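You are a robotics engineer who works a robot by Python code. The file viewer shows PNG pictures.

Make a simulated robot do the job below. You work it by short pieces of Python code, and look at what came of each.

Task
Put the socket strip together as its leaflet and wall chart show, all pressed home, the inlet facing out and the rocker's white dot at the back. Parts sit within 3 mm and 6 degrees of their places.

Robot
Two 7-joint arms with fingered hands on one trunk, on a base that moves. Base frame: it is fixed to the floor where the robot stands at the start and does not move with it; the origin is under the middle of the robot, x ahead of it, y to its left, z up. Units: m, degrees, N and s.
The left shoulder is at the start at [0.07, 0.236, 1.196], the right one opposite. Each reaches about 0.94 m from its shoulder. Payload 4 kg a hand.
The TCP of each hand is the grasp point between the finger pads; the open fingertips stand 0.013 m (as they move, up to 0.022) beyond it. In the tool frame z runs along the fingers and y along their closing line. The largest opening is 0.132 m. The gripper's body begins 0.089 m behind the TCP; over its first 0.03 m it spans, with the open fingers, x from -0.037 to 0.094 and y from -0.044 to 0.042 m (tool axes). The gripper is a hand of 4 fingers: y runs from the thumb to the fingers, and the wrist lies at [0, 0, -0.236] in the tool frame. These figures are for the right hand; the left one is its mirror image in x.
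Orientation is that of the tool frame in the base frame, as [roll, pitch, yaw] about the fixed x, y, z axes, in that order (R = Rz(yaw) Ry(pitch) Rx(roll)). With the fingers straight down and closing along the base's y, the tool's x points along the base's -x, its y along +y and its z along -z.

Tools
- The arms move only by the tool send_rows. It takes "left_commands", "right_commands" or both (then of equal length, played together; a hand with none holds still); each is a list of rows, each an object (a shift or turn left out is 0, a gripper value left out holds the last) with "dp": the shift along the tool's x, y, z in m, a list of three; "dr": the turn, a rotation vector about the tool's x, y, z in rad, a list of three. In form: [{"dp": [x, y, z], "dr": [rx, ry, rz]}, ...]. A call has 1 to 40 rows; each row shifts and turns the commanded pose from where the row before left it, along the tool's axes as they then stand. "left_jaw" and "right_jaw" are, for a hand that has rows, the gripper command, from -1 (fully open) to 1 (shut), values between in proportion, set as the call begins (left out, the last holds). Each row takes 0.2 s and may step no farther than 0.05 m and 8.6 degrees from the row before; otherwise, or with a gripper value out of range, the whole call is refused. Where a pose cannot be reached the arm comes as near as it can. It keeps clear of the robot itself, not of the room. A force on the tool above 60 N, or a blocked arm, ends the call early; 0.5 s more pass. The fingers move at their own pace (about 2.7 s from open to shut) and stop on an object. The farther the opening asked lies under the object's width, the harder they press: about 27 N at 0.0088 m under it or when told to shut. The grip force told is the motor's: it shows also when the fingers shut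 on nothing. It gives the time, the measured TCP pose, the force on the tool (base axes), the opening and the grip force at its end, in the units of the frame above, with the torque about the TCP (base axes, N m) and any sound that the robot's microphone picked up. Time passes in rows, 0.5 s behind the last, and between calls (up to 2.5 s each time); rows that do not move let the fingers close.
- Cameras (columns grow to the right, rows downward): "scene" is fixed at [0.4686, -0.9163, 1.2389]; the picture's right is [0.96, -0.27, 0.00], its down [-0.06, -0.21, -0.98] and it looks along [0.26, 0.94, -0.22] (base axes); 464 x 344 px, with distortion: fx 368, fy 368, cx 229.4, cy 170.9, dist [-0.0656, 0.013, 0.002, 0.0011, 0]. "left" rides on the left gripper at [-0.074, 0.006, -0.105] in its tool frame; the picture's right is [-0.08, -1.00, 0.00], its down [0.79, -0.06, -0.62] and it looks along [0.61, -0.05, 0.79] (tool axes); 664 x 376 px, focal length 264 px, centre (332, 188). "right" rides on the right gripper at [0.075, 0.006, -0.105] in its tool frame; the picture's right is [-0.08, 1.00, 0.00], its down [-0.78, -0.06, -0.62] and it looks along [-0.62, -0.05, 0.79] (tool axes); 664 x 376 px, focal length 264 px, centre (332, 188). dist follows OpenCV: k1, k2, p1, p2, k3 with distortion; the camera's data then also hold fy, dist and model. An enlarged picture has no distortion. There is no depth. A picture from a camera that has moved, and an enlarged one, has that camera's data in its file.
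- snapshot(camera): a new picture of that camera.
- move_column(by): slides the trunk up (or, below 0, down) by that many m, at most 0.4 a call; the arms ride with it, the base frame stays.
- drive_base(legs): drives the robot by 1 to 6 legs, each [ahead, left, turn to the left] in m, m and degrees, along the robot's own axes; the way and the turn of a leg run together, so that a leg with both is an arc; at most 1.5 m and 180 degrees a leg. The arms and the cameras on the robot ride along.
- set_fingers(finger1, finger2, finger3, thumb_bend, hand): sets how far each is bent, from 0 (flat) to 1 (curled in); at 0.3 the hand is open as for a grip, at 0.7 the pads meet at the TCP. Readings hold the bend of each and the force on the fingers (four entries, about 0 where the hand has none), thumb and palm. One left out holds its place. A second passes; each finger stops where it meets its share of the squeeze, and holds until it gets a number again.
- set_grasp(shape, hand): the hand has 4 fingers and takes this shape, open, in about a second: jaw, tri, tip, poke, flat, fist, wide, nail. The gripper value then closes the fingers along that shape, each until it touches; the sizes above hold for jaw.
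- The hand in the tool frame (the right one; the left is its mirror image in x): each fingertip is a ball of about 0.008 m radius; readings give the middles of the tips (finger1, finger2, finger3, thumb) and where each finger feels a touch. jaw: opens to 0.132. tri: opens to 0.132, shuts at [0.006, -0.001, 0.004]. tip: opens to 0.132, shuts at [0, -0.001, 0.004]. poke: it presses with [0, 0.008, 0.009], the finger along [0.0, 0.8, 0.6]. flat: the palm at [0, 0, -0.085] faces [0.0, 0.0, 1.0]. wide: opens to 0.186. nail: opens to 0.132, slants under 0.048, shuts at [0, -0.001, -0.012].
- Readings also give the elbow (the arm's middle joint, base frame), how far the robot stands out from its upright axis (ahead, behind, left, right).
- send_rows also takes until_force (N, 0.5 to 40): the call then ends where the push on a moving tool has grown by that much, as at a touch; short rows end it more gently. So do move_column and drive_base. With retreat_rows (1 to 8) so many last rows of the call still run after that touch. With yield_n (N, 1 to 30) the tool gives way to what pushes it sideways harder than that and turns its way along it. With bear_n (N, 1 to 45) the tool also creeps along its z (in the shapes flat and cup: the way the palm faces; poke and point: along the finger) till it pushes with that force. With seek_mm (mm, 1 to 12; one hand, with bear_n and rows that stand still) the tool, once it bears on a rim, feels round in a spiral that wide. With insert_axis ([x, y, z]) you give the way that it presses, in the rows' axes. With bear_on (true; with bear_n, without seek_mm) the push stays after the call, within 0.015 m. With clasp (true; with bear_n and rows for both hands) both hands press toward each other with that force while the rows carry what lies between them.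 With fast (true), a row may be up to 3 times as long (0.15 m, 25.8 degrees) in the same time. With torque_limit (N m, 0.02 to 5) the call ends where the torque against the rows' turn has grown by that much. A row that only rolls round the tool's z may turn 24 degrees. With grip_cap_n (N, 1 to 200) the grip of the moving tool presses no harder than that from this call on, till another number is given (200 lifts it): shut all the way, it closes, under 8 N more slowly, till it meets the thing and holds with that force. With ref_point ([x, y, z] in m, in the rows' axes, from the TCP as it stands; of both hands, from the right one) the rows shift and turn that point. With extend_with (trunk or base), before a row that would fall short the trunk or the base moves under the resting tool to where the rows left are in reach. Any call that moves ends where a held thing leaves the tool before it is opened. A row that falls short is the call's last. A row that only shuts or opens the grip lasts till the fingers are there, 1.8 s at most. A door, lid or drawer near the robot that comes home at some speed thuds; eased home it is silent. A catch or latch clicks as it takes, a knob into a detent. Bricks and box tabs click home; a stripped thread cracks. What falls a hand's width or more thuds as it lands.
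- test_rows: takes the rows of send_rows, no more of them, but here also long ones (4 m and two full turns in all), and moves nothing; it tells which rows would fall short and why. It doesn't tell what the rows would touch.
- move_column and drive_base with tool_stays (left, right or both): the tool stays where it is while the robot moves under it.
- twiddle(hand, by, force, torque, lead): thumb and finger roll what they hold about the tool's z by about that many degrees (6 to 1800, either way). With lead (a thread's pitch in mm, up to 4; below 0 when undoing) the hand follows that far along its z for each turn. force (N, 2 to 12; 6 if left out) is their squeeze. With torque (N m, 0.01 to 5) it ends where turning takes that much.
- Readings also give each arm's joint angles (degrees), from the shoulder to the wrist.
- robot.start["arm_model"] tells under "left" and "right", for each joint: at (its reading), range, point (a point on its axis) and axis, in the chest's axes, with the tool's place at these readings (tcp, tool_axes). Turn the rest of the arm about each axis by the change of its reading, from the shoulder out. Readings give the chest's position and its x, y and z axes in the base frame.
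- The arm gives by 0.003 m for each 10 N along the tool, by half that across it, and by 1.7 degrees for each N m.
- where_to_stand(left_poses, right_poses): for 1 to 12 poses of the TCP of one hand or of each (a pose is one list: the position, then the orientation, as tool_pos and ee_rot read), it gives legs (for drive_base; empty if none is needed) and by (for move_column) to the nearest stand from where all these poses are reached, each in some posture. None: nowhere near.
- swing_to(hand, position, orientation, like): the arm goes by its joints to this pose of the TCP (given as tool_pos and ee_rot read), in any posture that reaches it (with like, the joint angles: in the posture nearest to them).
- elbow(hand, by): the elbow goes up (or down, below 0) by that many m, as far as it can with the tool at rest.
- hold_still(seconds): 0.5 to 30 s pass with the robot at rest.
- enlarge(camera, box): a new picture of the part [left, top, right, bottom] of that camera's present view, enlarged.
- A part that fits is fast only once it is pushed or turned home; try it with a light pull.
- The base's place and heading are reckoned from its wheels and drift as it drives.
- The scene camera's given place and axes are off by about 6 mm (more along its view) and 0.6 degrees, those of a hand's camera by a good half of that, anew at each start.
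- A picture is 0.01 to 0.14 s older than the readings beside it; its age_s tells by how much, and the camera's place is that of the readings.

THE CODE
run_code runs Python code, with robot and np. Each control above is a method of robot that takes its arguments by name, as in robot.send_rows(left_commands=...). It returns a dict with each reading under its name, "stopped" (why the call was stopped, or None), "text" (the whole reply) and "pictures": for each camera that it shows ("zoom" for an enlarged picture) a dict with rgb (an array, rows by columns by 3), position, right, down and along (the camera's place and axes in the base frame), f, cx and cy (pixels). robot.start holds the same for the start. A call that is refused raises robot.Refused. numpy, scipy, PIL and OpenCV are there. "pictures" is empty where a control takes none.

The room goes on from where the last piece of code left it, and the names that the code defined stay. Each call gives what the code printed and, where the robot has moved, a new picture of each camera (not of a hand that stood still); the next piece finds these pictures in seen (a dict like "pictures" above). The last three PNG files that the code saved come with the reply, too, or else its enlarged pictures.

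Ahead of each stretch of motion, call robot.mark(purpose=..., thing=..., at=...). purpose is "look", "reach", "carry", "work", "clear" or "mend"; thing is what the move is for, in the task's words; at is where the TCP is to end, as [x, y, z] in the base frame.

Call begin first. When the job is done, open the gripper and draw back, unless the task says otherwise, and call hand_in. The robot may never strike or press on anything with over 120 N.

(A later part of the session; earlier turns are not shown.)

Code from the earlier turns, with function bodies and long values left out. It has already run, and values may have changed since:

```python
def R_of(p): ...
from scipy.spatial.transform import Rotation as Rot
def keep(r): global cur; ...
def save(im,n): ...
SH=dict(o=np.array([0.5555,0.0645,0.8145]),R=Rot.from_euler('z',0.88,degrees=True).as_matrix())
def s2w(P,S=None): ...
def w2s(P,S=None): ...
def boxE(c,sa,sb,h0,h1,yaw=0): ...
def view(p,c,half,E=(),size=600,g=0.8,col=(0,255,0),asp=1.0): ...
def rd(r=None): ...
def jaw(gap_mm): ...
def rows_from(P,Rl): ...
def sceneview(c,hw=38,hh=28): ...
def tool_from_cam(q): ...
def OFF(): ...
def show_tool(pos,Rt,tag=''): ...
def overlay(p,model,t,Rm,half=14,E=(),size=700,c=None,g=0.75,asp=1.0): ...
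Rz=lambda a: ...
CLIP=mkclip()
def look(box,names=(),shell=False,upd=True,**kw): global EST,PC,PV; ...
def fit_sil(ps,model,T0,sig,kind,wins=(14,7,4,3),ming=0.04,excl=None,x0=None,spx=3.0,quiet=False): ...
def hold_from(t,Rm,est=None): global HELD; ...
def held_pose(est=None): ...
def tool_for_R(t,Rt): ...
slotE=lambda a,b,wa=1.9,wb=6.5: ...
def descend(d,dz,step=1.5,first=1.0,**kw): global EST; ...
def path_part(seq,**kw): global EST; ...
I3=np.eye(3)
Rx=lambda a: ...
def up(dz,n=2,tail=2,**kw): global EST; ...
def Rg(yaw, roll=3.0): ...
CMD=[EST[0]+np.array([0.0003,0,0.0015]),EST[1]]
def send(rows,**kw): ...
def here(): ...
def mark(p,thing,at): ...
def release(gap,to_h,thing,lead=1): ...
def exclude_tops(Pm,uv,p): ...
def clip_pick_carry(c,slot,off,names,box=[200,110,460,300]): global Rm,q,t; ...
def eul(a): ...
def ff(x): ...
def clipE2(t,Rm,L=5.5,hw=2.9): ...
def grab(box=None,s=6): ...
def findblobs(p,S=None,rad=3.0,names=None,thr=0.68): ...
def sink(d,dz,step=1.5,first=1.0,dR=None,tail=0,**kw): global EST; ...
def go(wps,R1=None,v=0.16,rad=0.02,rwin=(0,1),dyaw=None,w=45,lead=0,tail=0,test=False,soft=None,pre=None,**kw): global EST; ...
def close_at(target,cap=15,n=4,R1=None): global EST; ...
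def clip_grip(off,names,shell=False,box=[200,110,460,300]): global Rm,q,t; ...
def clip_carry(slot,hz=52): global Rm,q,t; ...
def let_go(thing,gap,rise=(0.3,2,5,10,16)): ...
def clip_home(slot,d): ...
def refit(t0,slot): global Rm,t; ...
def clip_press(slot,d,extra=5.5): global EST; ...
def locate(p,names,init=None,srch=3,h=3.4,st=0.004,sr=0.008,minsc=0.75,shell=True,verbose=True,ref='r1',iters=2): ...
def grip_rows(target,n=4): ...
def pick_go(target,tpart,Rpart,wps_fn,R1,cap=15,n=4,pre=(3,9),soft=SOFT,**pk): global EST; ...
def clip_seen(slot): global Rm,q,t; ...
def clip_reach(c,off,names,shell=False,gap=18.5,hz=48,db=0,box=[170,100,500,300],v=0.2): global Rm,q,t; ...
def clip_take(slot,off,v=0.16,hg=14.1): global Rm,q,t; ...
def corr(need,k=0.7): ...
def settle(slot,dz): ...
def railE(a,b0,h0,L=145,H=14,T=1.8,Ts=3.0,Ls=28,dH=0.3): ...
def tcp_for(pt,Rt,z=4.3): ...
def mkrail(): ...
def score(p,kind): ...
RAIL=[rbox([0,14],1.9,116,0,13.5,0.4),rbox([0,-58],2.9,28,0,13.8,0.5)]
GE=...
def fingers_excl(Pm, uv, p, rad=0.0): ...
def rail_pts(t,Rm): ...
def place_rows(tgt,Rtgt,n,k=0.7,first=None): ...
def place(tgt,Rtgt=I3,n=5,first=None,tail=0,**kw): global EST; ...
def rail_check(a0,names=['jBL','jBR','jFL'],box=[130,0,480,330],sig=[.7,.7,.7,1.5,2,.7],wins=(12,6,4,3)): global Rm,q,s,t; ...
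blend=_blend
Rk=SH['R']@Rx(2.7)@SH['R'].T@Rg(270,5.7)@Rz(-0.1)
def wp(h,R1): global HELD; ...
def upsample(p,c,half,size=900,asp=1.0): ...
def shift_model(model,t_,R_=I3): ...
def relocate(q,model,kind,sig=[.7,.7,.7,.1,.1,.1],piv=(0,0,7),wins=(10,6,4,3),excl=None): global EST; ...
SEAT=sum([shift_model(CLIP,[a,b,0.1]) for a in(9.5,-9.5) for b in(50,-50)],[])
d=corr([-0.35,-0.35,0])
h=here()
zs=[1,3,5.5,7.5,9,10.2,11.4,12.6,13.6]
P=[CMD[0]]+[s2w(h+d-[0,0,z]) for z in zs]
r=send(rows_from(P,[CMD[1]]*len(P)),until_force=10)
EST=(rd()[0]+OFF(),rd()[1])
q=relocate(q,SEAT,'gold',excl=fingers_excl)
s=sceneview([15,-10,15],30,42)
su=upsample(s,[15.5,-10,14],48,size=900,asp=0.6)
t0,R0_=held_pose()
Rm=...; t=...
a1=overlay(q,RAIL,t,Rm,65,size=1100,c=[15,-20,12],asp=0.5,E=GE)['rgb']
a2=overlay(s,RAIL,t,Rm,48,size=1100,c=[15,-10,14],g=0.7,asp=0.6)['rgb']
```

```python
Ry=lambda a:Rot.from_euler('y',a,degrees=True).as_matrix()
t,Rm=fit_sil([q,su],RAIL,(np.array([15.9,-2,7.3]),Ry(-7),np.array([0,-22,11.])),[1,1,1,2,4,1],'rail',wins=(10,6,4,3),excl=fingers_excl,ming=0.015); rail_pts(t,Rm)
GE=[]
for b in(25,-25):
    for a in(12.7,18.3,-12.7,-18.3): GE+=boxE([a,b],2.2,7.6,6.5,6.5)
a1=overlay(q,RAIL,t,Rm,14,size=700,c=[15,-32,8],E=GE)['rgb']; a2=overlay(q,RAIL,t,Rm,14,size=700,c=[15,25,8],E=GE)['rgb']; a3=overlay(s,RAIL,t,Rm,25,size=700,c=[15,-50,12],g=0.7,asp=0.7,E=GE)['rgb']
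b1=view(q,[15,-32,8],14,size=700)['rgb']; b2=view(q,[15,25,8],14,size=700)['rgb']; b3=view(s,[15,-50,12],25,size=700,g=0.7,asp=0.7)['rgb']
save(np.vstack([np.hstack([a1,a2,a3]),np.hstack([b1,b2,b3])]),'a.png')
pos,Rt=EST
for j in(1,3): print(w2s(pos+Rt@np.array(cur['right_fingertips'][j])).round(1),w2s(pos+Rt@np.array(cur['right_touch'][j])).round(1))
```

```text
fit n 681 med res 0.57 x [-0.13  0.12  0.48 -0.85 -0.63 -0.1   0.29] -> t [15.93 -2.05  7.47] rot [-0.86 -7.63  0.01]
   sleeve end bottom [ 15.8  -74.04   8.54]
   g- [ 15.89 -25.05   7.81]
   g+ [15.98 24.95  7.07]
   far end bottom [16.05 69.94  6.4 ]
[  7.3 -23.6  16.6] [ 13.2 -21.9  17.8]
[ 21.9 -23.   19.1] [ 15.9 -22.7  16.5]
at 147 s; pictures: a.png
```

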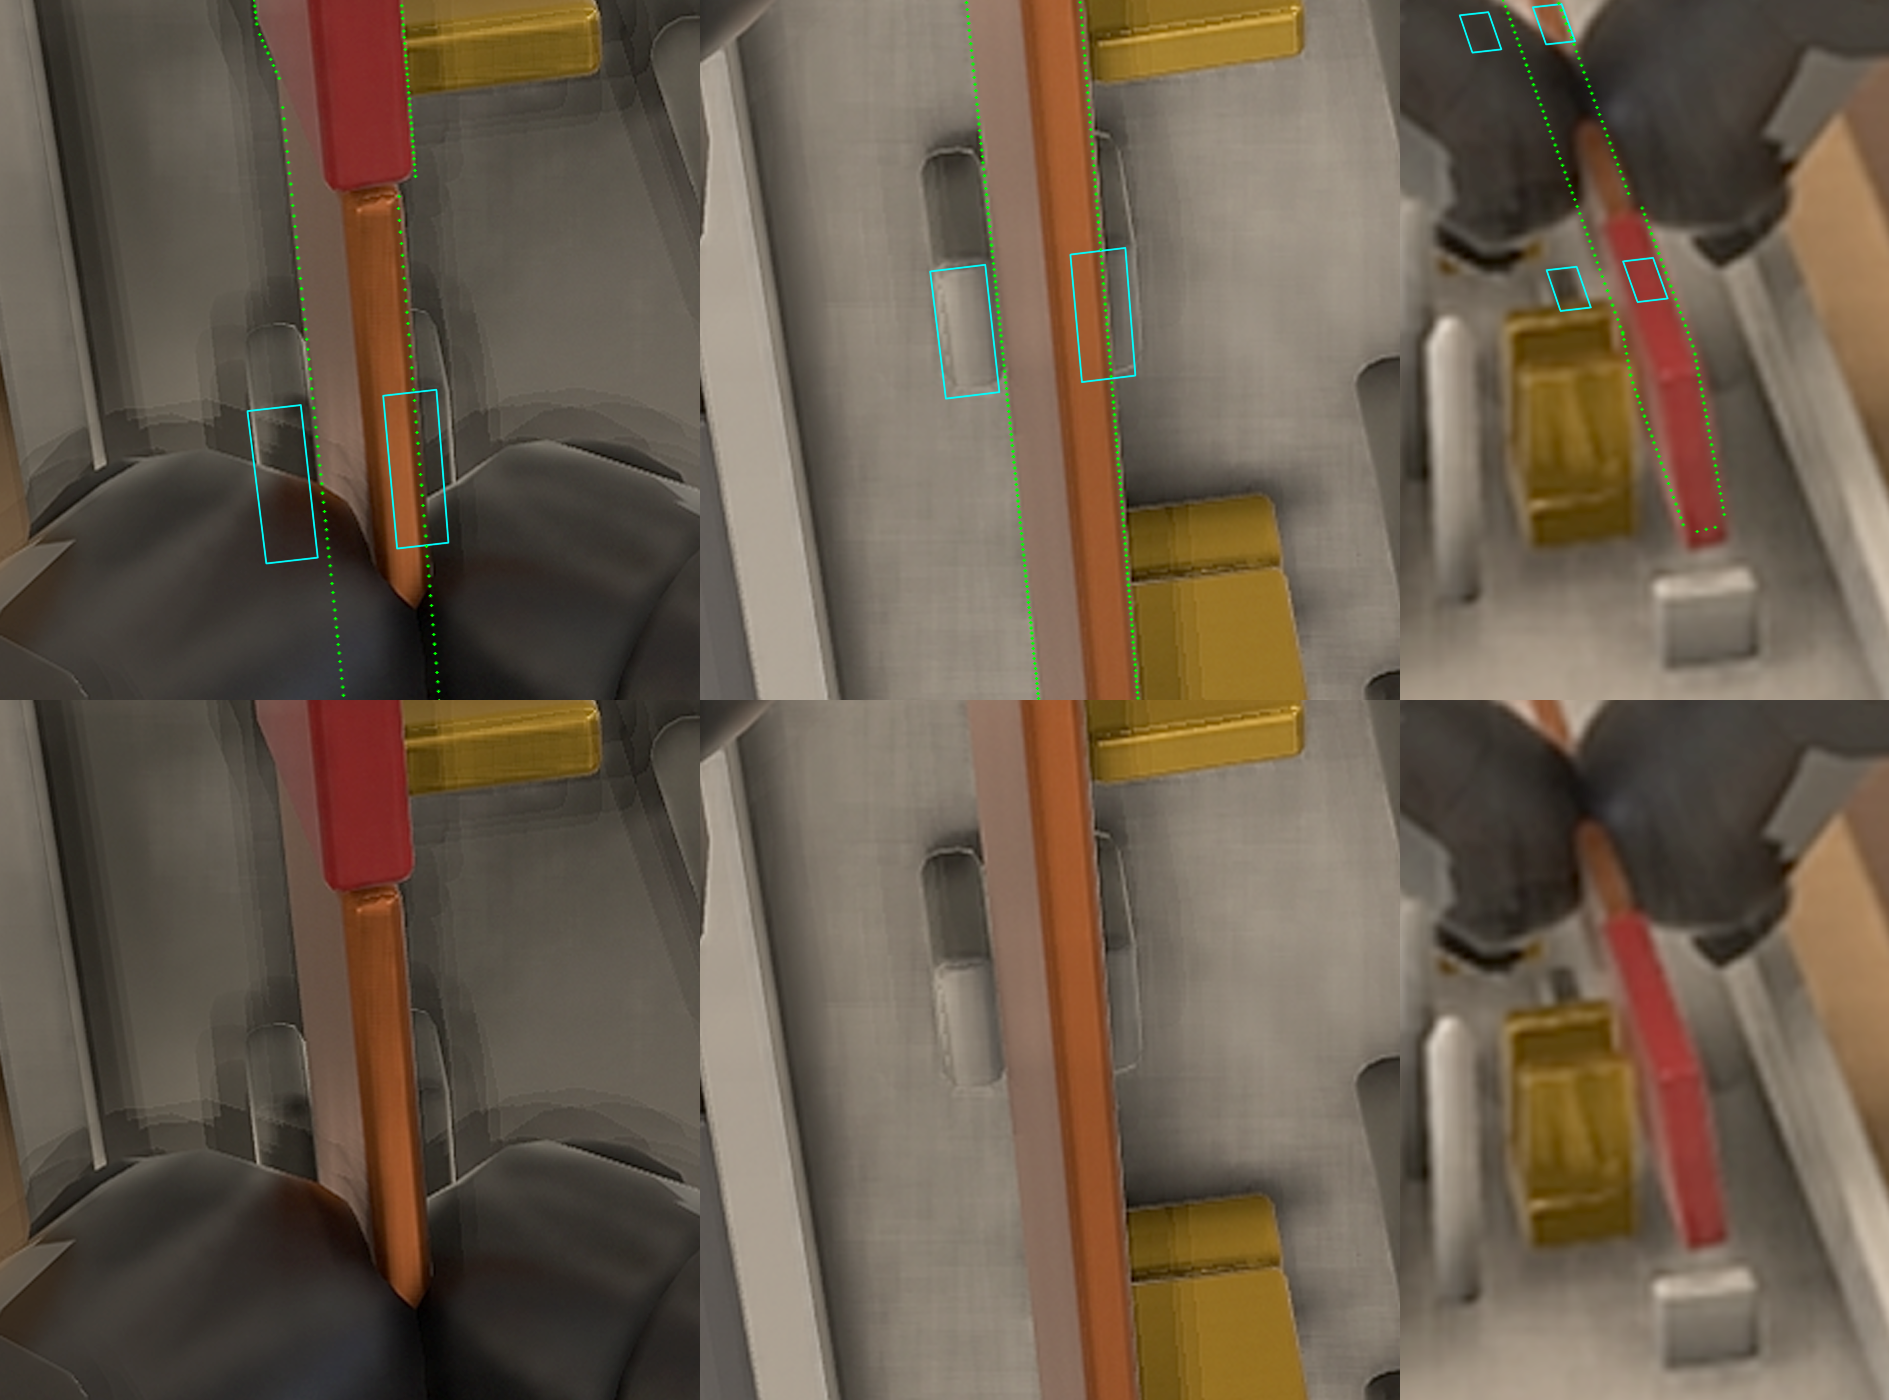

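```python
print(here())
r=sink(np.array([-0.2,0,0]),-4.3,step=1.5,first=-1.5,tail=1); print(r.get('right_touch'),r['right_fingertips'])
def rail_check2(a0,hh,init=None):
    global q,s,su,t,Rm
    q=look([130,0,480,330],['jBL','jFL'],shell=True,upd=False); q=relocate(q,SEAT,'gold',excl=fingers_excl)
    s=sceneview([a0,-10,hh],30,42); su=upsample(s,[a0,-10,hh],48,size=900,asp=0.6)
    t0,R0_=init or held_pose(); t,Rm=fit_sil([q,su],RAIL,(t0,R0_,np.array([0,-22,11.])),[1,1,1,2,4,1],'rail',wins=(16,10,6,4,3),excl=fingers_excl,ming=0.015); rail_pts(t,Rm)
    a1=overlay(q,RAIL,t,Rm,22,size=800,c=[a0,-52,8],E=GE,asp=0.7)['rgb']; a2=overlay(q,RAIL,t,Rm,14,size=800,c=[a0,25,8],E=GE,asp=0.7)['rgb']; a3=overlay(s,RAIL,t,Rm,45,size=800,c=[a0,-10,hh],g=0.7,asp=0.7)['rgb']; save(np.hstack([a1,a2,a3]),'a.png')
rail_check2(15.5,14,init=(np.array([15.5,-2,7.8]),Ry(-3)))
```

```text
[ 15.2743 -23.6234  17.3473]
t 147.7 | F [0.4, 0.9, 1.9] T [-0.05, 0.0, 0.0] gap 0.0 grip 11.8 ff [0.0, 11.3, 0.0, 0.0, 11.7, 0.0] | heard [] | stop None
rep tool(shell) [ 14.16 -24.05  22.37] tilt a,b / yaw [ -5.6    2.9  -89.78]
[None, [-0.0005, 0.0007, 0.0043], None, [-0.0001, -0.0011, 0.0043]] [[0.023, 0.0887, -0.0005], [0.0004, 0.0068, 0.005], [-0.0236, 0.0788, 0.0031], [-0.0002, -0.0075, 0.0011]]
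loc ['jBL'] dx [-0.5  -0.15  0.02] [-0.01  0.04 -0.01] res px [0.]
r45 tool(shell) [ 14.42 -24.    22.41] tilt a,b / yaw [ -5.59   2.82 -89.82]
   off [-3.31 -0.68  1.49]
 fit n 229 med res 0.52 x [-0.15 -0.2   0.53  0.01 -0.01  0.06  0.64] -> t [-0.15 -0.2   0.53] rot [ 0.01 -0.01  0.06]
reloc tool(shell) [ 14.55 -23.81  21.88] tilt a,b / yaw [ -5.6    2.81 -89.89]
 fit n 681 med res 0.50 x [-0.41 -0.21  0.06 -0.8  -4.07 -0.04  0.19] -> t [15.9  -2.36  7.62] rot [-0.81 -7.07  0.03]
   sleeve end bottom [ 15.81 -74.36   8.63]
   g- [ 15.87 -25.36   7.94]
   g+ [15.93 24.63  7.24]
   far end bottom [15.99 69.63  6.61]
at 148 s; pictures: scene, a.png
```

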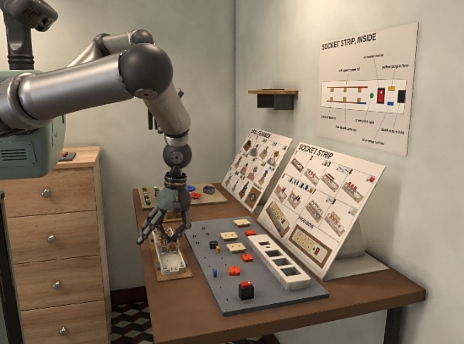

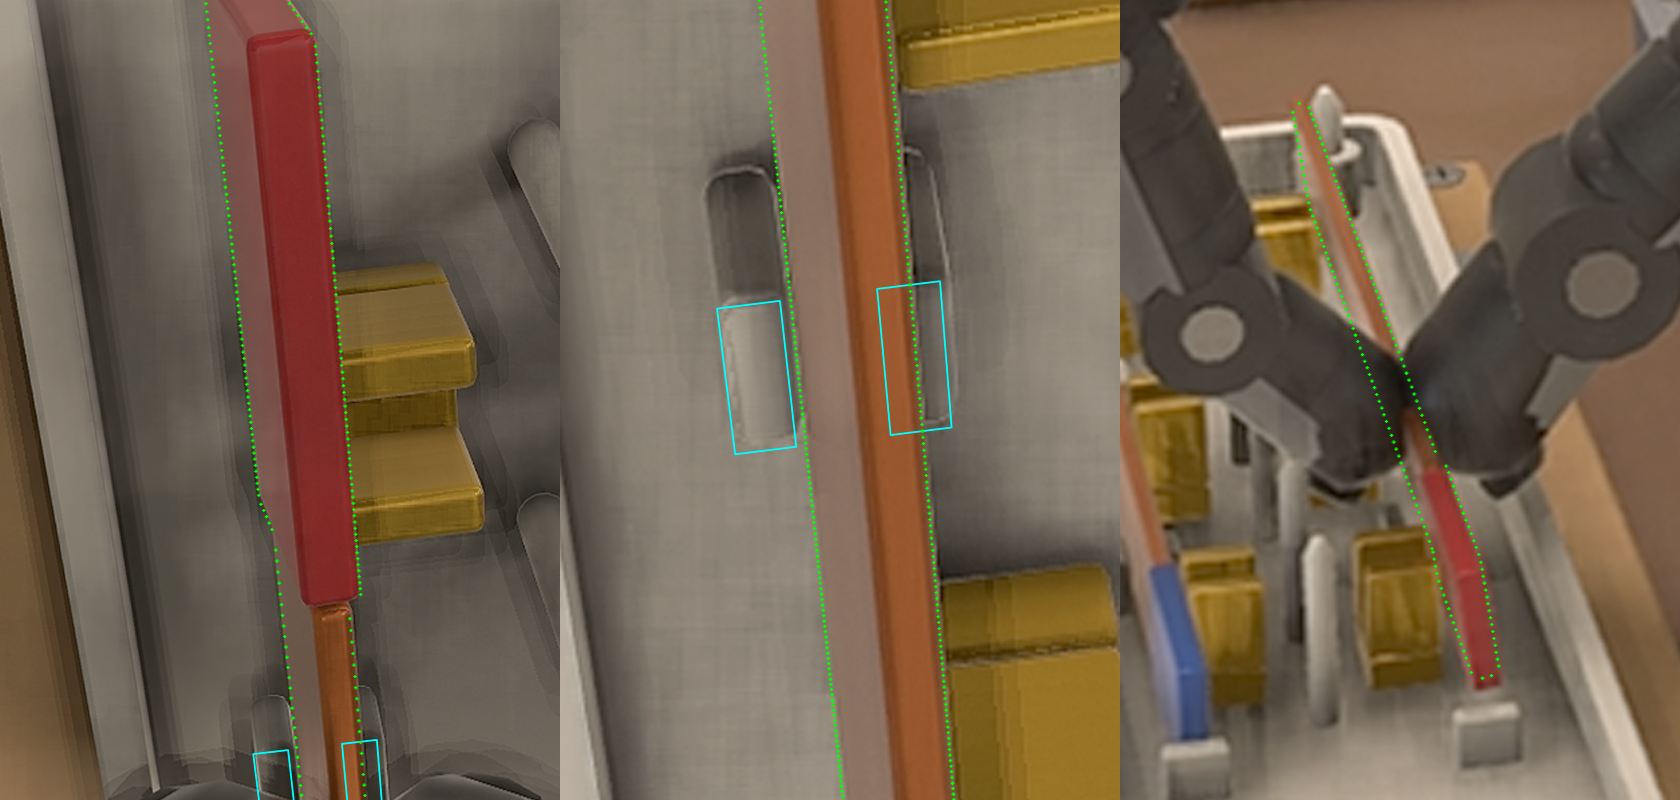

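```python
print(here())
r=sink(np.array([0.3,0.2,0]),-2.0,step=1.0,first=-1.0,tail=1); print(r.get('right_touch'),r['right_fingertips'])
rail_check2(15.5,14,init=(np.array([15.5,-2,8.5]),Ry(-3)))
```

```text
[ 15.0743 -23.6234  21.6473]
t 148.3 | F [-0.5, 0.1, -0.1] T [-0.02, -0.04, -0.02] gap 0.0 grip 12.6 ff [0.0, 10.6, 0.0, 0.0, 10.6, 0.0] | heard [] | stop None
rep tool(shell) [ 15.18 -23.16  22.37] tilt a,b / yaw [ -5.6    2.8  -89.68]
[None, [0.0008, 0.0014, 0.0049], None, [0.0, -0.0006, 0.0039]] [[0.023, 0.0887, -0.0005], [0.0004, 0.0068, 0.005], [-0.0236, 0.0788, 0.0031], [-0.0002, -0.0075, 0.0011]]
loc ['jBL'] dx [ 0.68 -0.26  0.12] [-0.02 -0.05  0.01] res px [0.]
r46 tool(shell) [ 14.55 -22.89  23.17] tilt a,b / yaw [ -5.64   2.79 -89.73]
   off [-4.68 -0.65  1.46]
 fit n 228 med res 0.62 x [ 0.12  0.27  0.23 -0.01 -0.01  0.12  0.93] -> t [0.12 0.27 0.23] rot [-0.01 -0.01  0.12]
reloc tool(shell) [ 14.38 -23.19  22.93] tilt a,b / yaw [ -5.64   2.8  -89.85]
 fit n 664 med res 0.50 x [-0.53  0.26  0.48 -0.84 -3.27  0.01 -0.13] -> t [15.6  -1.9   8.71] rot [-0.84 -6.27  0.08]
   sleeve end bottom [ 15.58 -73.89   9.76]
   g- [ 15.59 -24.9    9.05]
   g+ [15.61 25.1   8.32]
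   far end bottom [15.62 70.09  7.66]
at 148 s; pictures: scene, a.png
```

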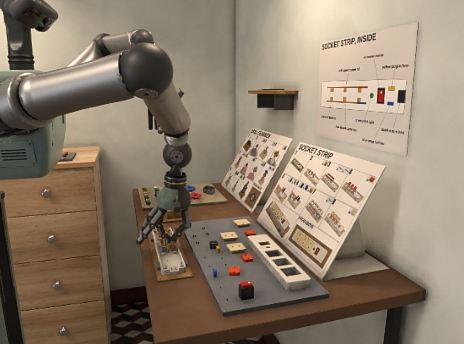

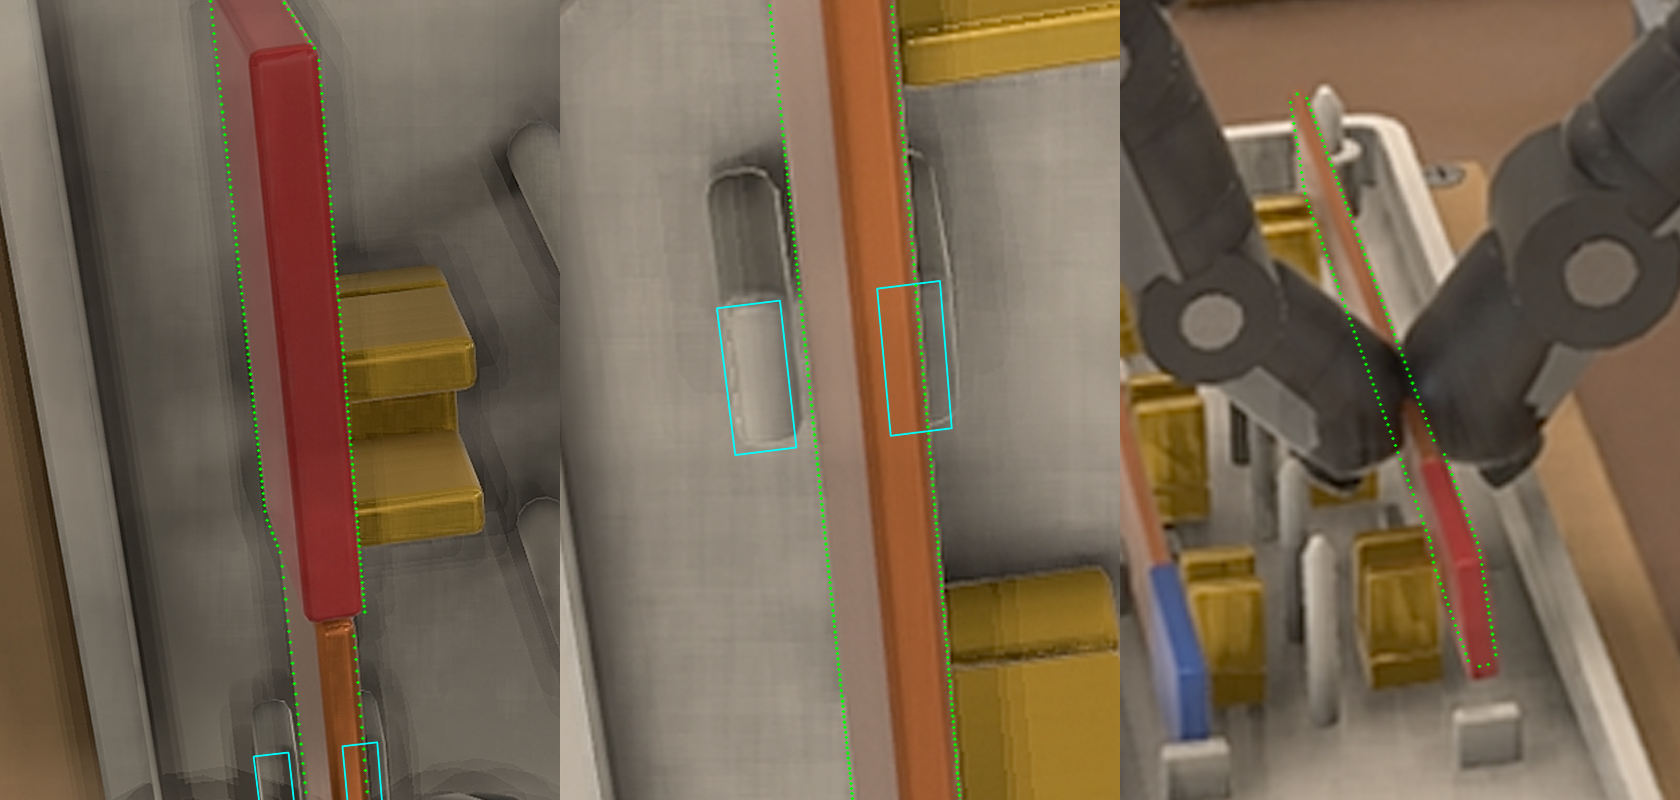

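```python
r=send([{'dp':[float(x) for x in CMD[1].T@SH['R']@np.array([0.0002,0,0.0002])]},{},{}],right_jaw=1.0,grip_cap_n=2); EST=(rd()[0]+OFF(),rd()[1]); print(r.get('right_touch'),r['right_fingertips'])
rail_check2(15.5,14,init=(np.array([15.5,-2,7.0]),Ry(-3)@Rx(-1.5)))
```

```text
t 149.4 | F [0.0, -0.34, -0.05] T [0.01, -0.01, 0.02] gap 0.0 grip 2.8 ff [0.0, 2.9, 0.0, 0.0, 2.9, 0.1] | heard [] | stop None
[None, [-0.0002, 0.0006, 0.0055], None, [0.0005, -0.001, 0.0045]] [[0.0229, 0.0903, -0.0019], [0.0002, 0.0074, 0.0057], [-0.0234, 0.0861, -0.0006], [0.0, -0.0083, 0.0035]]
loc ['jBL'] dx [ 0.65 -0.28  0.12] [-0.03 -0.05  0.01] res px [0.]
r47 tool(shell) [ 15.11 -23.6   23.36] tilt a,b / yaw [ -5.61   2.81 -89.76]
   off [-4.65 -0.66  1.44]
 fit n 224 med res 0.65 x [ 0.1   0.1   0.33 -0.01 -0.01  0.13  0.88] -> t [0.1  0.1  0.33] rot [-0.01 -0.01  0.13]
reloc tool(shell) [ 14.96 -23.73  23.03] tilt a,b / yaw [ -5.62   2.82 -89.89]
 fit n 588 med res 0.33 x [-0.16 -0.95  1.62 -1.98  2.17  0.02 -2.47] -> t [14.88 -3.36  7.86] rot [-3.48 -0.83  0.09]
   sleeve end bottom [ 14.92 -75.23  12.23]
   g- [ 14.89 -26.32   9.26]
   g+ [14.86 23.59  6.22]
   far end bottom [14.83 68.51  3.49]
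at 149 s; pictures: scene, a.png
```

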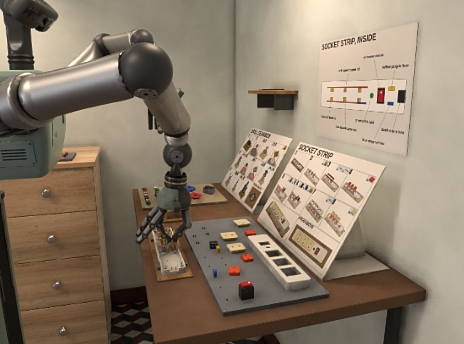

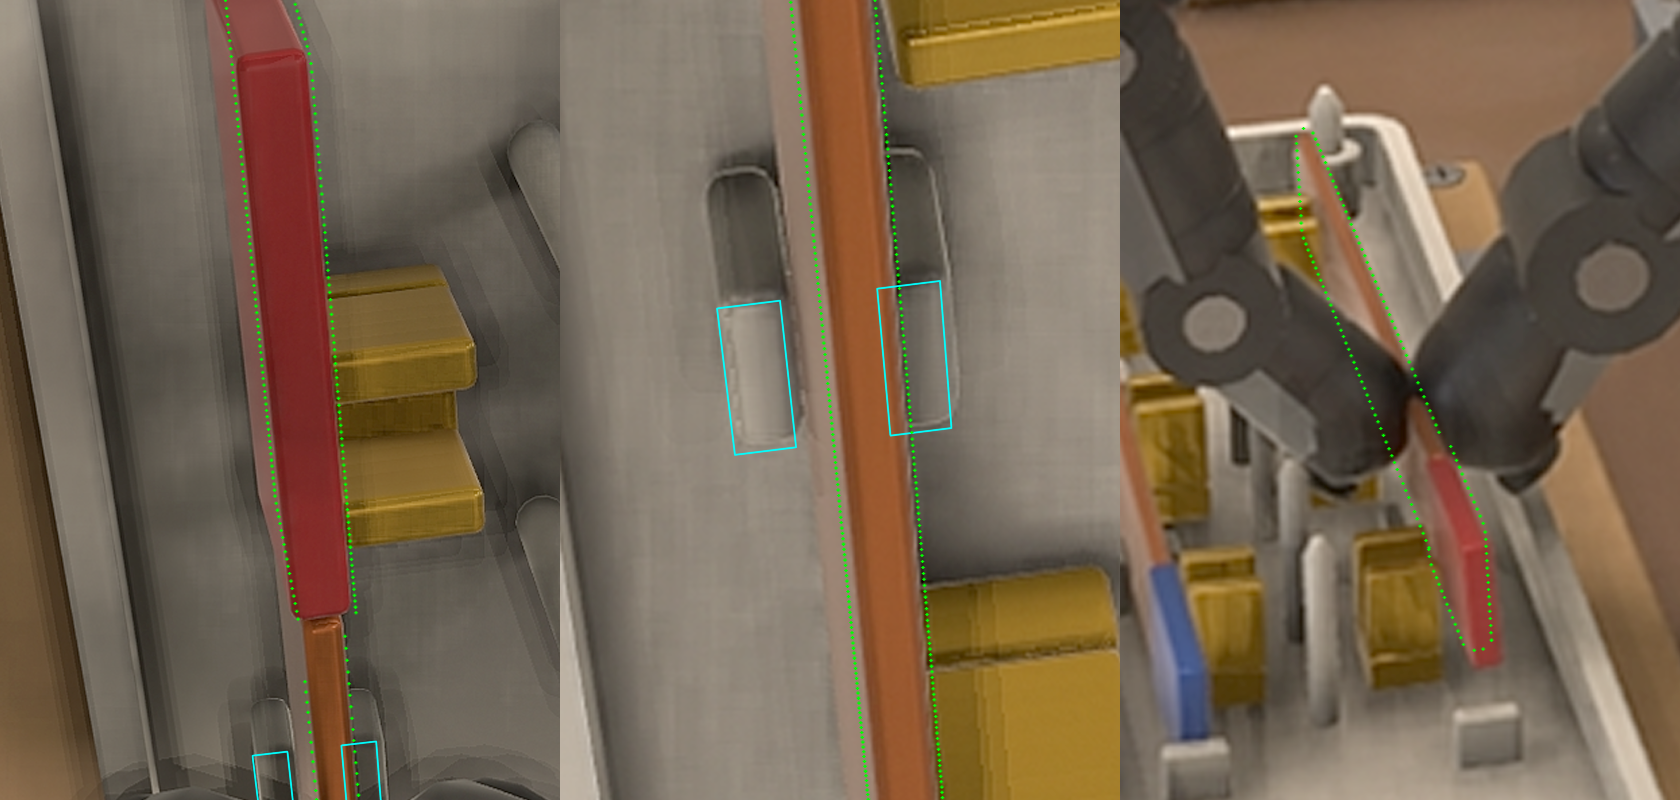

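```python
t,Rm=fit_sil([q,su],RAIL,(np.array([15.7,-3,7.2]),Ry(-4)@Rx(-3.3),np.array([0,-22,11.])),[.5,1,.5,1,2,1],'rail',wins=(6,4,3),excl=fingers_excl,ming=0.015); rail_pts(t,Rm)
E=boxE([15.5,-76.2],7,2.4,6,6)
a1=overlay(q,RAIL,t,Rm,11,size=700,c=[15.5,-72,10],E=E)['rgb']; a2=overlay(q,RAIL,t,Rm,14,size=700,c=[15.5,69,12],asp=0.7)['rgb'];a3=overlay(s,RAIL,t,Rm,45,size=700,c=[15,-10,14],g=0.7,asp=0.7)['rgb']; save(np.hstack([a1,a2,a3]),'a.png'); print(here())
```

```text
fit n 624 med res 0.52 x [ 0.14 -0.02 -0.23 -0.24 -0.86  0.29 -0.42] -> t [15.91 -3.06  6.89] rot [-3.54 -4.85  0.31]
   sleeve end bottom [ 15.92 -74.93  11.33]
   g- [ 15.91 -26.02   8.31]
   g+ [15.9  23.88  5.23]
   far end bottom [15.9  68.8   2.46]
[ 15.5743 -23.4234  23.8473]
at 149 s; pictures: a.png
```

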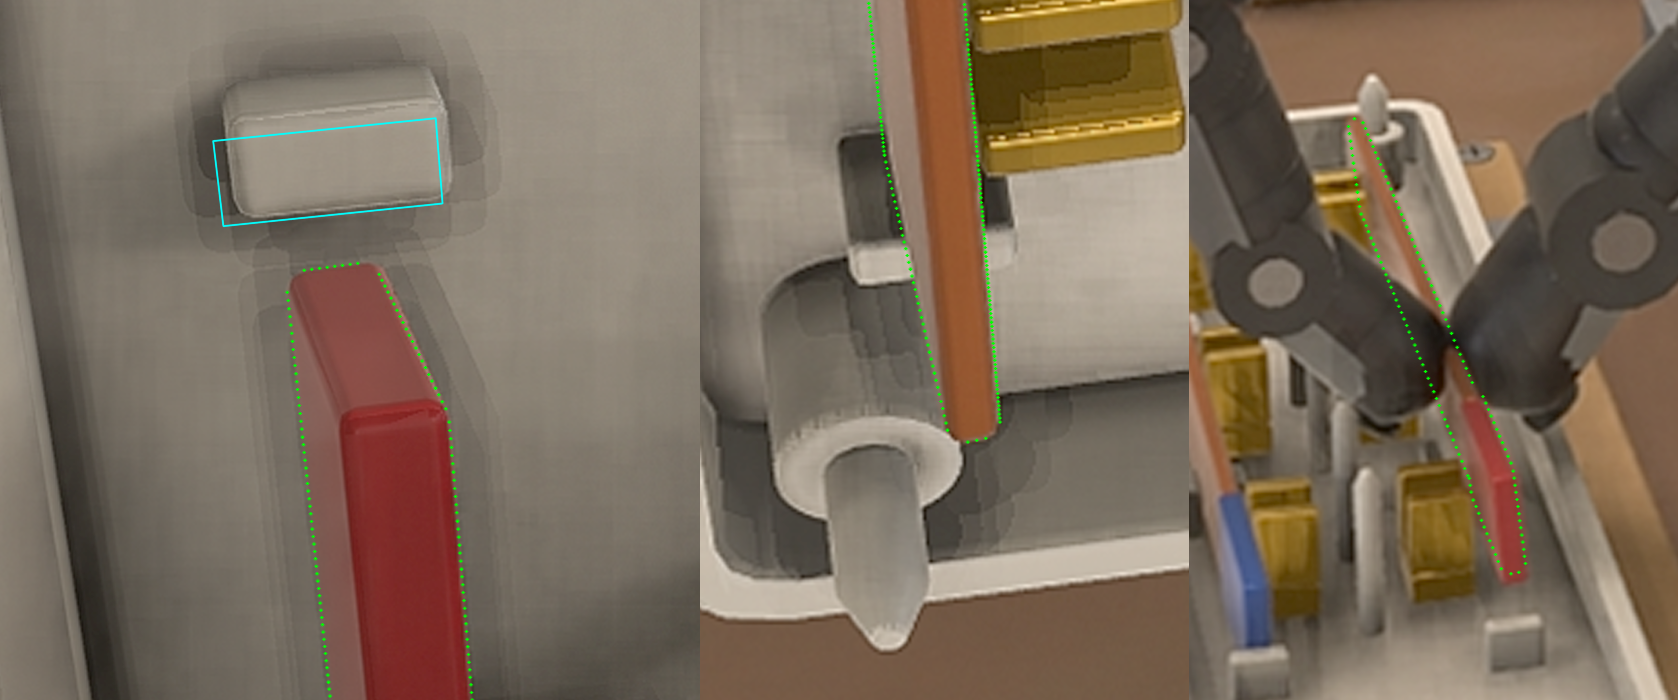

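```python
r=sink(np.array([-0.9,1.1,0]),0.4,step=0.2,first=0.2,tail=1)
q=look([130,0,480,330],['jBL','jFL'],shell=True,upd=False); q=relocate(q,SEAT,'gold',excl=fingers_excl)
s=sceneview([15.5,-10,14],30,42); su=upsample(s,[15.5,-10,14],48,size=900,asp=0.6)
t,Rm=fit_sil([q,su],RAIL,(np.array([15.5,-2.2,6.5]),Ry(-4)@Rx(-3.5),np.array([0,-22,11.])),[.5,1,.5,1,2,1],'rail',wins=(10,6,4,3),excl=fingers_excl,ming=0.015); rail_pts(t,Rm)
E=boxE([15.25,-76.35],7,2.6,6,6)
for b in(25,-25):
    for a in(12.45,18.05): E+=boxE([a,b],2.2,7.6,6.3,6.3)
a1=overlay(q,RAIL,t,Rm,25,size=900,c=[15.5,-52,10],E=E,asp=0.6)['rgb']; a2=overlay(q,RAIL,t,Rm,14,size=900,c=[15.5,25,8],asp=0.6,E=E)['rgb'];a3=overlay(s,RAIL,t,Rm,45,size=900,c=[15,-10,14],g=0.7,asp=0.7)['rgb']; save(np.hstack([a1,a2,a3]),'a.png'); print(here())
```

```text
t 150.1 | F [0.0, -0.4, 0.3] T [-0.01, 0.0, -0.03] gap 0.0 grip 2.0 ff [0.0, 1.8, 0.0, 0.0, 1.8, 0.0] | heard [] | stop None
rep tool(shell) [ 14.59 -22.65  22.57] tilt a,b / yaw [ -5.6    2.8  -89.68]
loc ['jBL'] dx [ 0.61 -0.23  0.11] [-0.02 -0.04  0.01] res px [0.]
r48 tool(shell) [ 14.12 -22.83  22.39] tilt a,b / yaw [ -5.6    2.94 -89.82]
   off [-4.61 -0.63  1.48]
 fit n 241 med res 0.54 x [-0.08 -0.05  0.26  0.01 -0.01  0.09  0.6 ] -> t [-0.08 -0.05  0.26] rot [ 0.01 -0.01  0.09]
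reloc tool(shell) [ 14.17 -22.8   22.13] tilt a,b / yaw [ -5.61   2.93 -89.92]
 fit n 577 med res 0.47 x [-0.11 -0.03 -0.11 -1.   -0.28  0.12 -0.73] -> t [15.41 -2.45  6.02] rot [-4.5  -4.27  0.2 ]
   sleeve end bottom [ 15.23 -74.23  11.66]
   g- [ 15.35 -25.38   7.82]
   g+ [15.47 24.47  3.91]
   far end bottom [15.58 69.33  0.39]
[ 14.6743 -22.3234  23.4473]
at 150 s; pictures: scene, a.png
```

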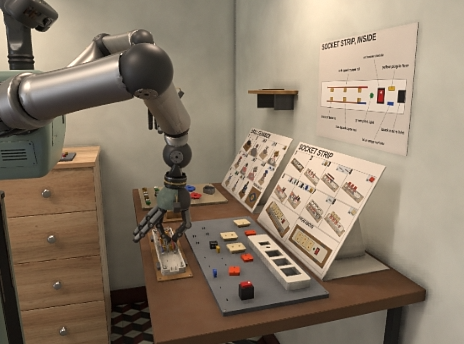

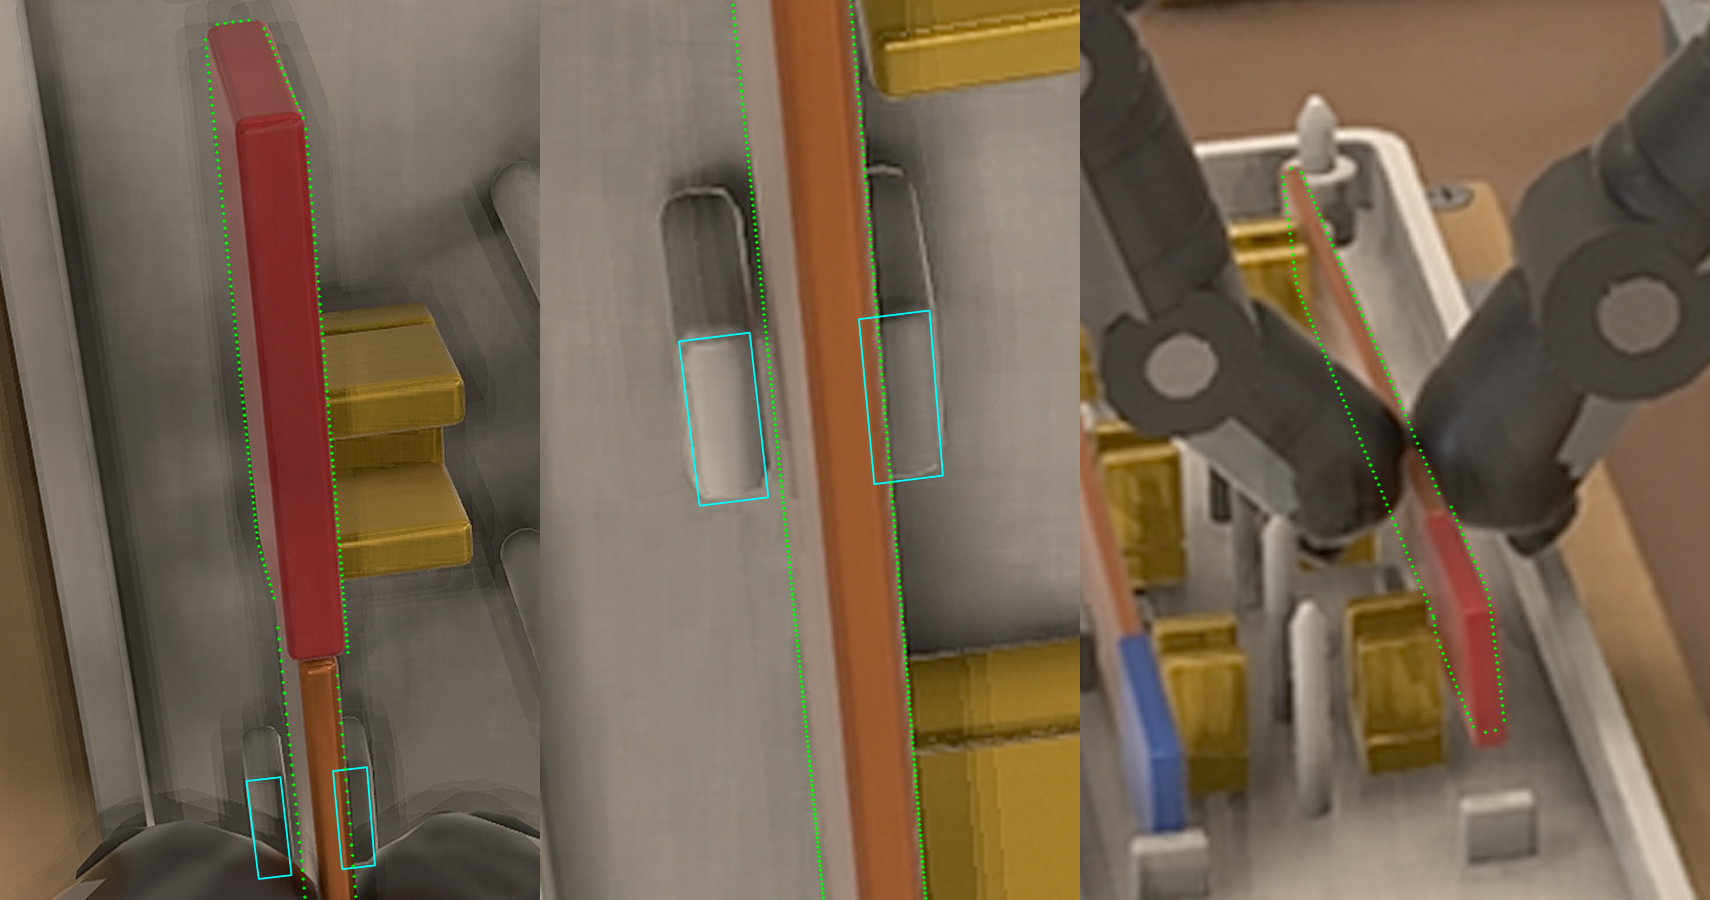

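```python
r=let_go('red-tipped copper rail',5.5,rise=(0.6,2,6,13,21)); EST=(rd()[0]+OFF(),rd()[1])
q=look([130,0,480,330],['jBL','jFL'],shell=True); blend(0.5)
s=sceneview([0,-10,8],34,36); su=upsample(s,[0,-10,8],48,size=900,asp=0.9)
t,Rm=fit_sil([q,su],RAIL,(np.array([15.3,-2.4,0.7]),I3,np.array([0,0,6.])),[.5,.7,2,2,2,.3],'rail',wins=(12,8,5,3),excl=fingers_excl,ming=0.015); rail_pts(t,Rm)
a1=overlay(q,RAIL,t,Rm,75,size=1000,c=[5,-20,12],asp=0.6)['rgb']; a2=overlay(s,RAIL,t,Rm,42,size=1000,c=[0,-15,8],g=0.7,asp=0.9)['rgb']; save(np.hstack([a1,a2]),'a.png')
```

```text
t 152.1 | F [0.4, -0.6, 0.6] T [0.03, -0.02, 0.04] gap 0.0053 grip 0.0 ff [0.1, 0.0, 0.1, 0.0, 0.0, 0.0] | heard [] | stop None
loc ['jBL'] dx [ 0.67 -0.22  0.09] [-0.02 -0.05  0.01] res px [0.]
r49 tool(shell) [ 15.14 -20.77  44.86] tilt a,b / yaw [ -5.52   2.85 -89.86]
   off [-4.67 -0.63  1.51]
   actual-cmd [0.47 1.55 0.41] [ 0.11 -0.13 -0.03]
 fit n 692 med res 0.31 x [-0.04  0.07  1.17 -0.51 -1.29  0.03 -1.73] -> t [15.4  -2.38  1.87] rot [-0.51 -1.29  0.03]
   sleeve end bottom [ 15.42 -74.38   2.51]
   g- [ 15.4  -25.38   2.08]
   g+ [15.39 24.62  1.64]
   far end bottom [15.37 69.62  1.24]
at 152 s; pictures: scene, right, a.png
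```

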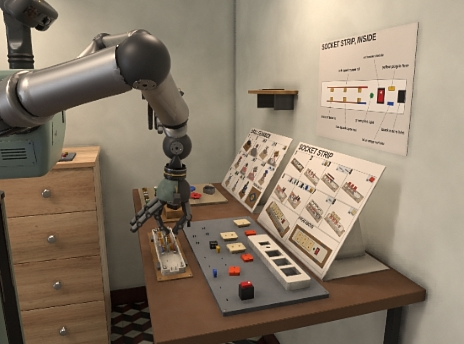

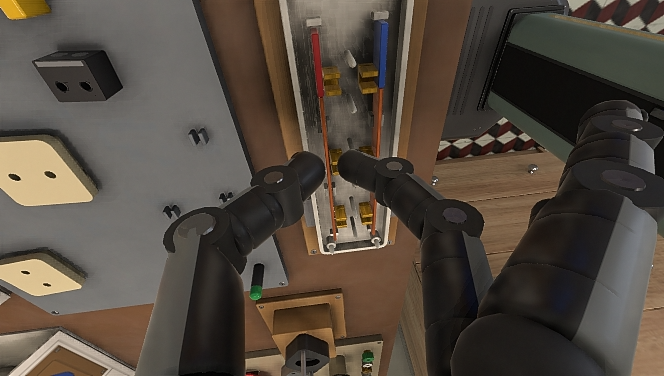

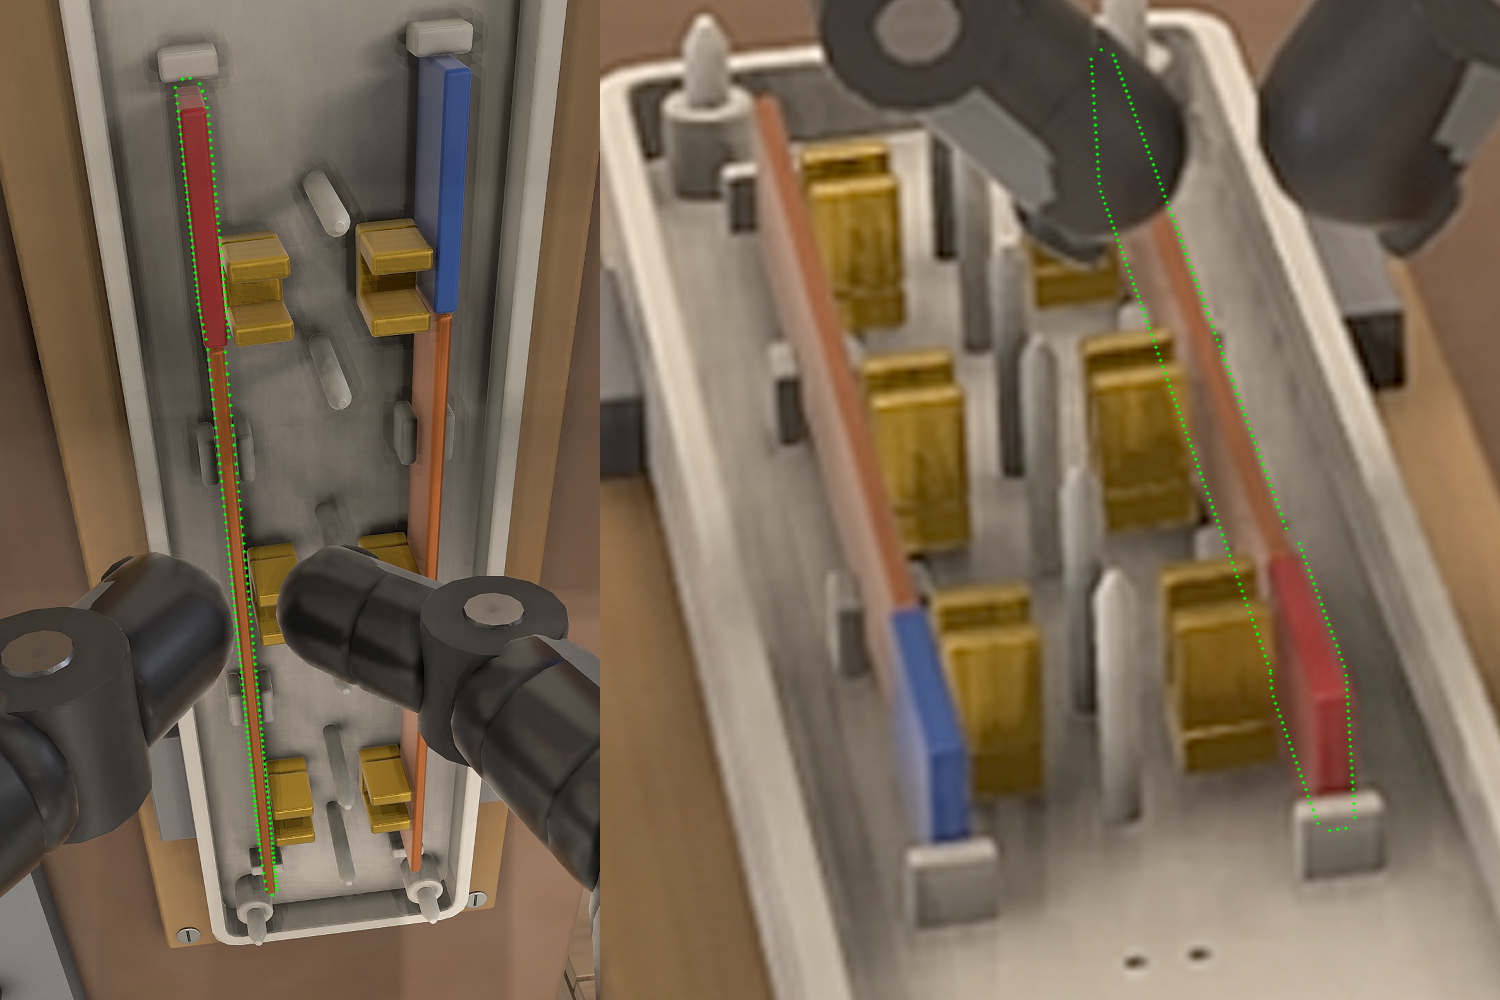

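```python
Rp=Rg(180,-1.0); mark('work','red-tipped copper rail',[15.3,-1.5,27]); h=here()
r=go([(15.3,-10,46),(15.3,-1.5,44),(15.3,-1.5,33.5)],Rp,rwin=(0.0,0.7),right_jaw=jaw(14),w=55)
q=look([100,60,560,240],['jBL','jFL'],shell=True); blend(0.5)
r=sink(corr([15.3-w2s(EST[0])[0],0,0]),13,step=1.5,first=1.5,until_force=16); print(r.get('right_touch'))
s=sceneview([0,-10,8],34,36); save(view(s,[0,-15,8],42,size=900,g=0.7,E=boxE([15.1,-60],2.9,28,13.8,13.8)+boxE([-15.4,-60.5],2.9,28,13.8,13.8))['rgb'],'a.png')
```

```text
t 157.4 | F [-0.2, 0.1, 0.0] T [-0.01, -0.03, 0.03] gap 0.0128 grip 0.0 ff [0.0, 0.0, 0.0, 0.1, 0.0, 0.0] | heard [] | stop None
rep tool(shell) [13.99 -2.64 33.37] tilt a,b / yaw [  1.3    0.   179.92]
loc ['pB', 'pF', 'rB', 'rF', 'f1', 'jBL'] dx [1.49 0.3  0.63] [ 0.05  0.03 -0.05] res px [0.1 0.1 0.3 0.4 0.2 0. ]
r50 tool(shell) [14.45 -2.14 33.36] tilt a,b / yaw [  1.16  -0.18 179.97]
   off [-3.06  0.86  1.39]
   actual-cmd [-0.85 -0.64 -0.14] [-0.16  0.18 -0.03]
t 159.4 | F [-1.2, -0.7, 12.9] T [-0.11, -0.01, -0.03] gap 0.0154 grip 0.1 ff [0.0, 4.1, 0.1, 0.1, 9.0, 0.1] | heard [] | stop None
rep tool(shell) [15.5  -2.27 25.95] tilt a,b / yaw [  1.3    0.1  179.92]
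[None, [-0.0001, 0.013, 0.013], None, [0.0, -0.0188, 0.0138]]
at 159 s; pictures: scene, right, a.png
```

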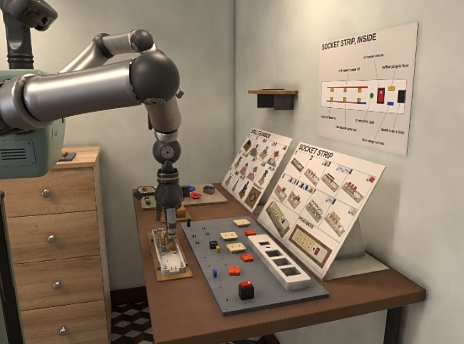

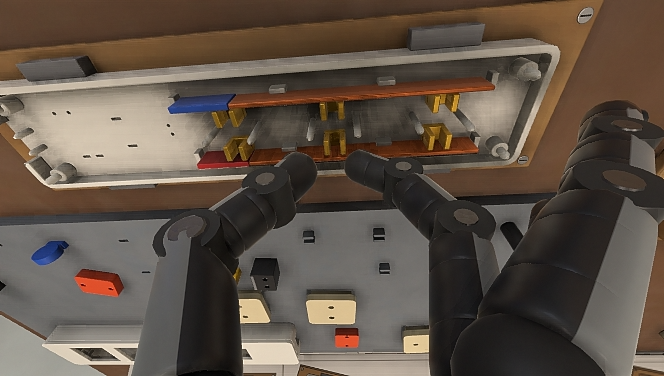

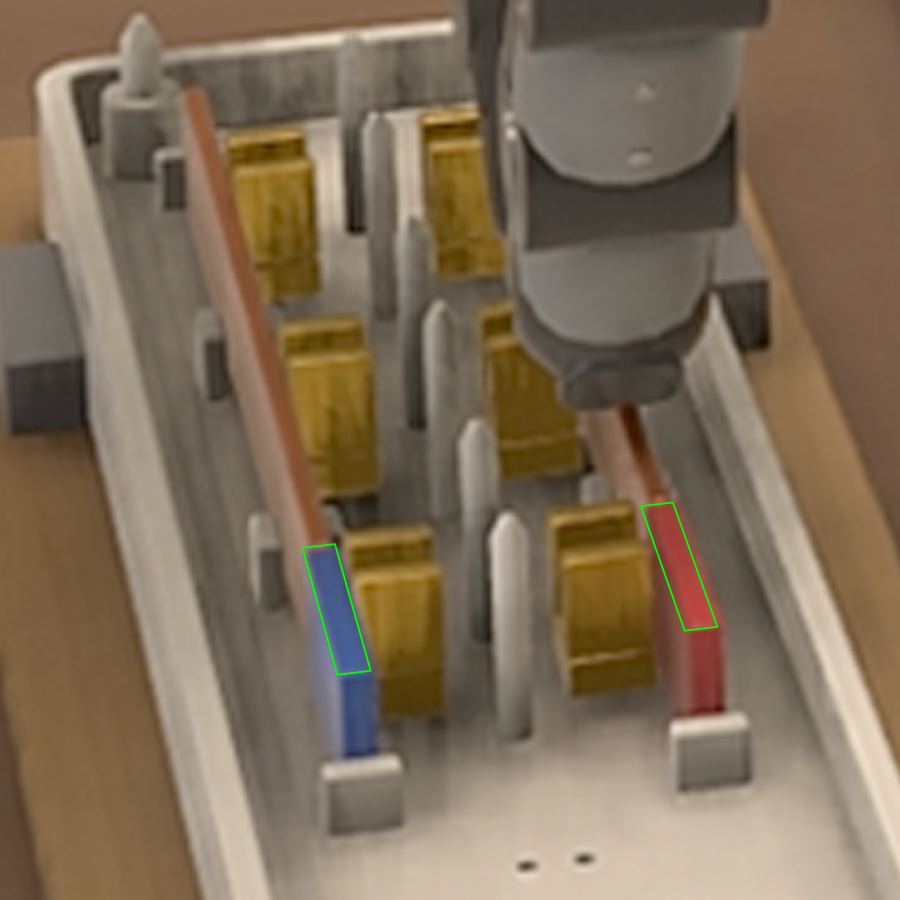

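```python
r=sink(np.array([-0.2,0,0]),5,step=1.7,first=1.7,until_force=11); print(r.get('right_touch'))
s=sceneview([0,-10,8],34,36); save(view(s,[0,-55,8],22,size=800,g=0.7,asp=1.3,E=boxE([15.1,-60],2.9,28,13.8,13.8)+boxE([-15.4,-60.5],2.9,28,13.8,13.8))['rgb'],'a.png')
```

```text
t 160.7 | F [-1.6, 0.0, 5.5] T [-0.03, -0.03, -0.01] gap 0.0104 grip 0.1 ff [0.0, 3.4, 0.1, 0.0, 2.7, 0.1] | heard [] | stop stopped in row 3 (right hand): the force on the tool changed by as much as was asked; the commanded pose now lies on the row's line, as far along as the tool got
rep tool(shell) [16.49 -2.69 28.35] tilt a,b / yaw [  1.3   -0.1  179.92]
[None, [0.0003, 0.0141, 0.0143], None, [0.0006, -0.0201, 0.0157]]
at 161 s; pictures: scene, right, a.png
```

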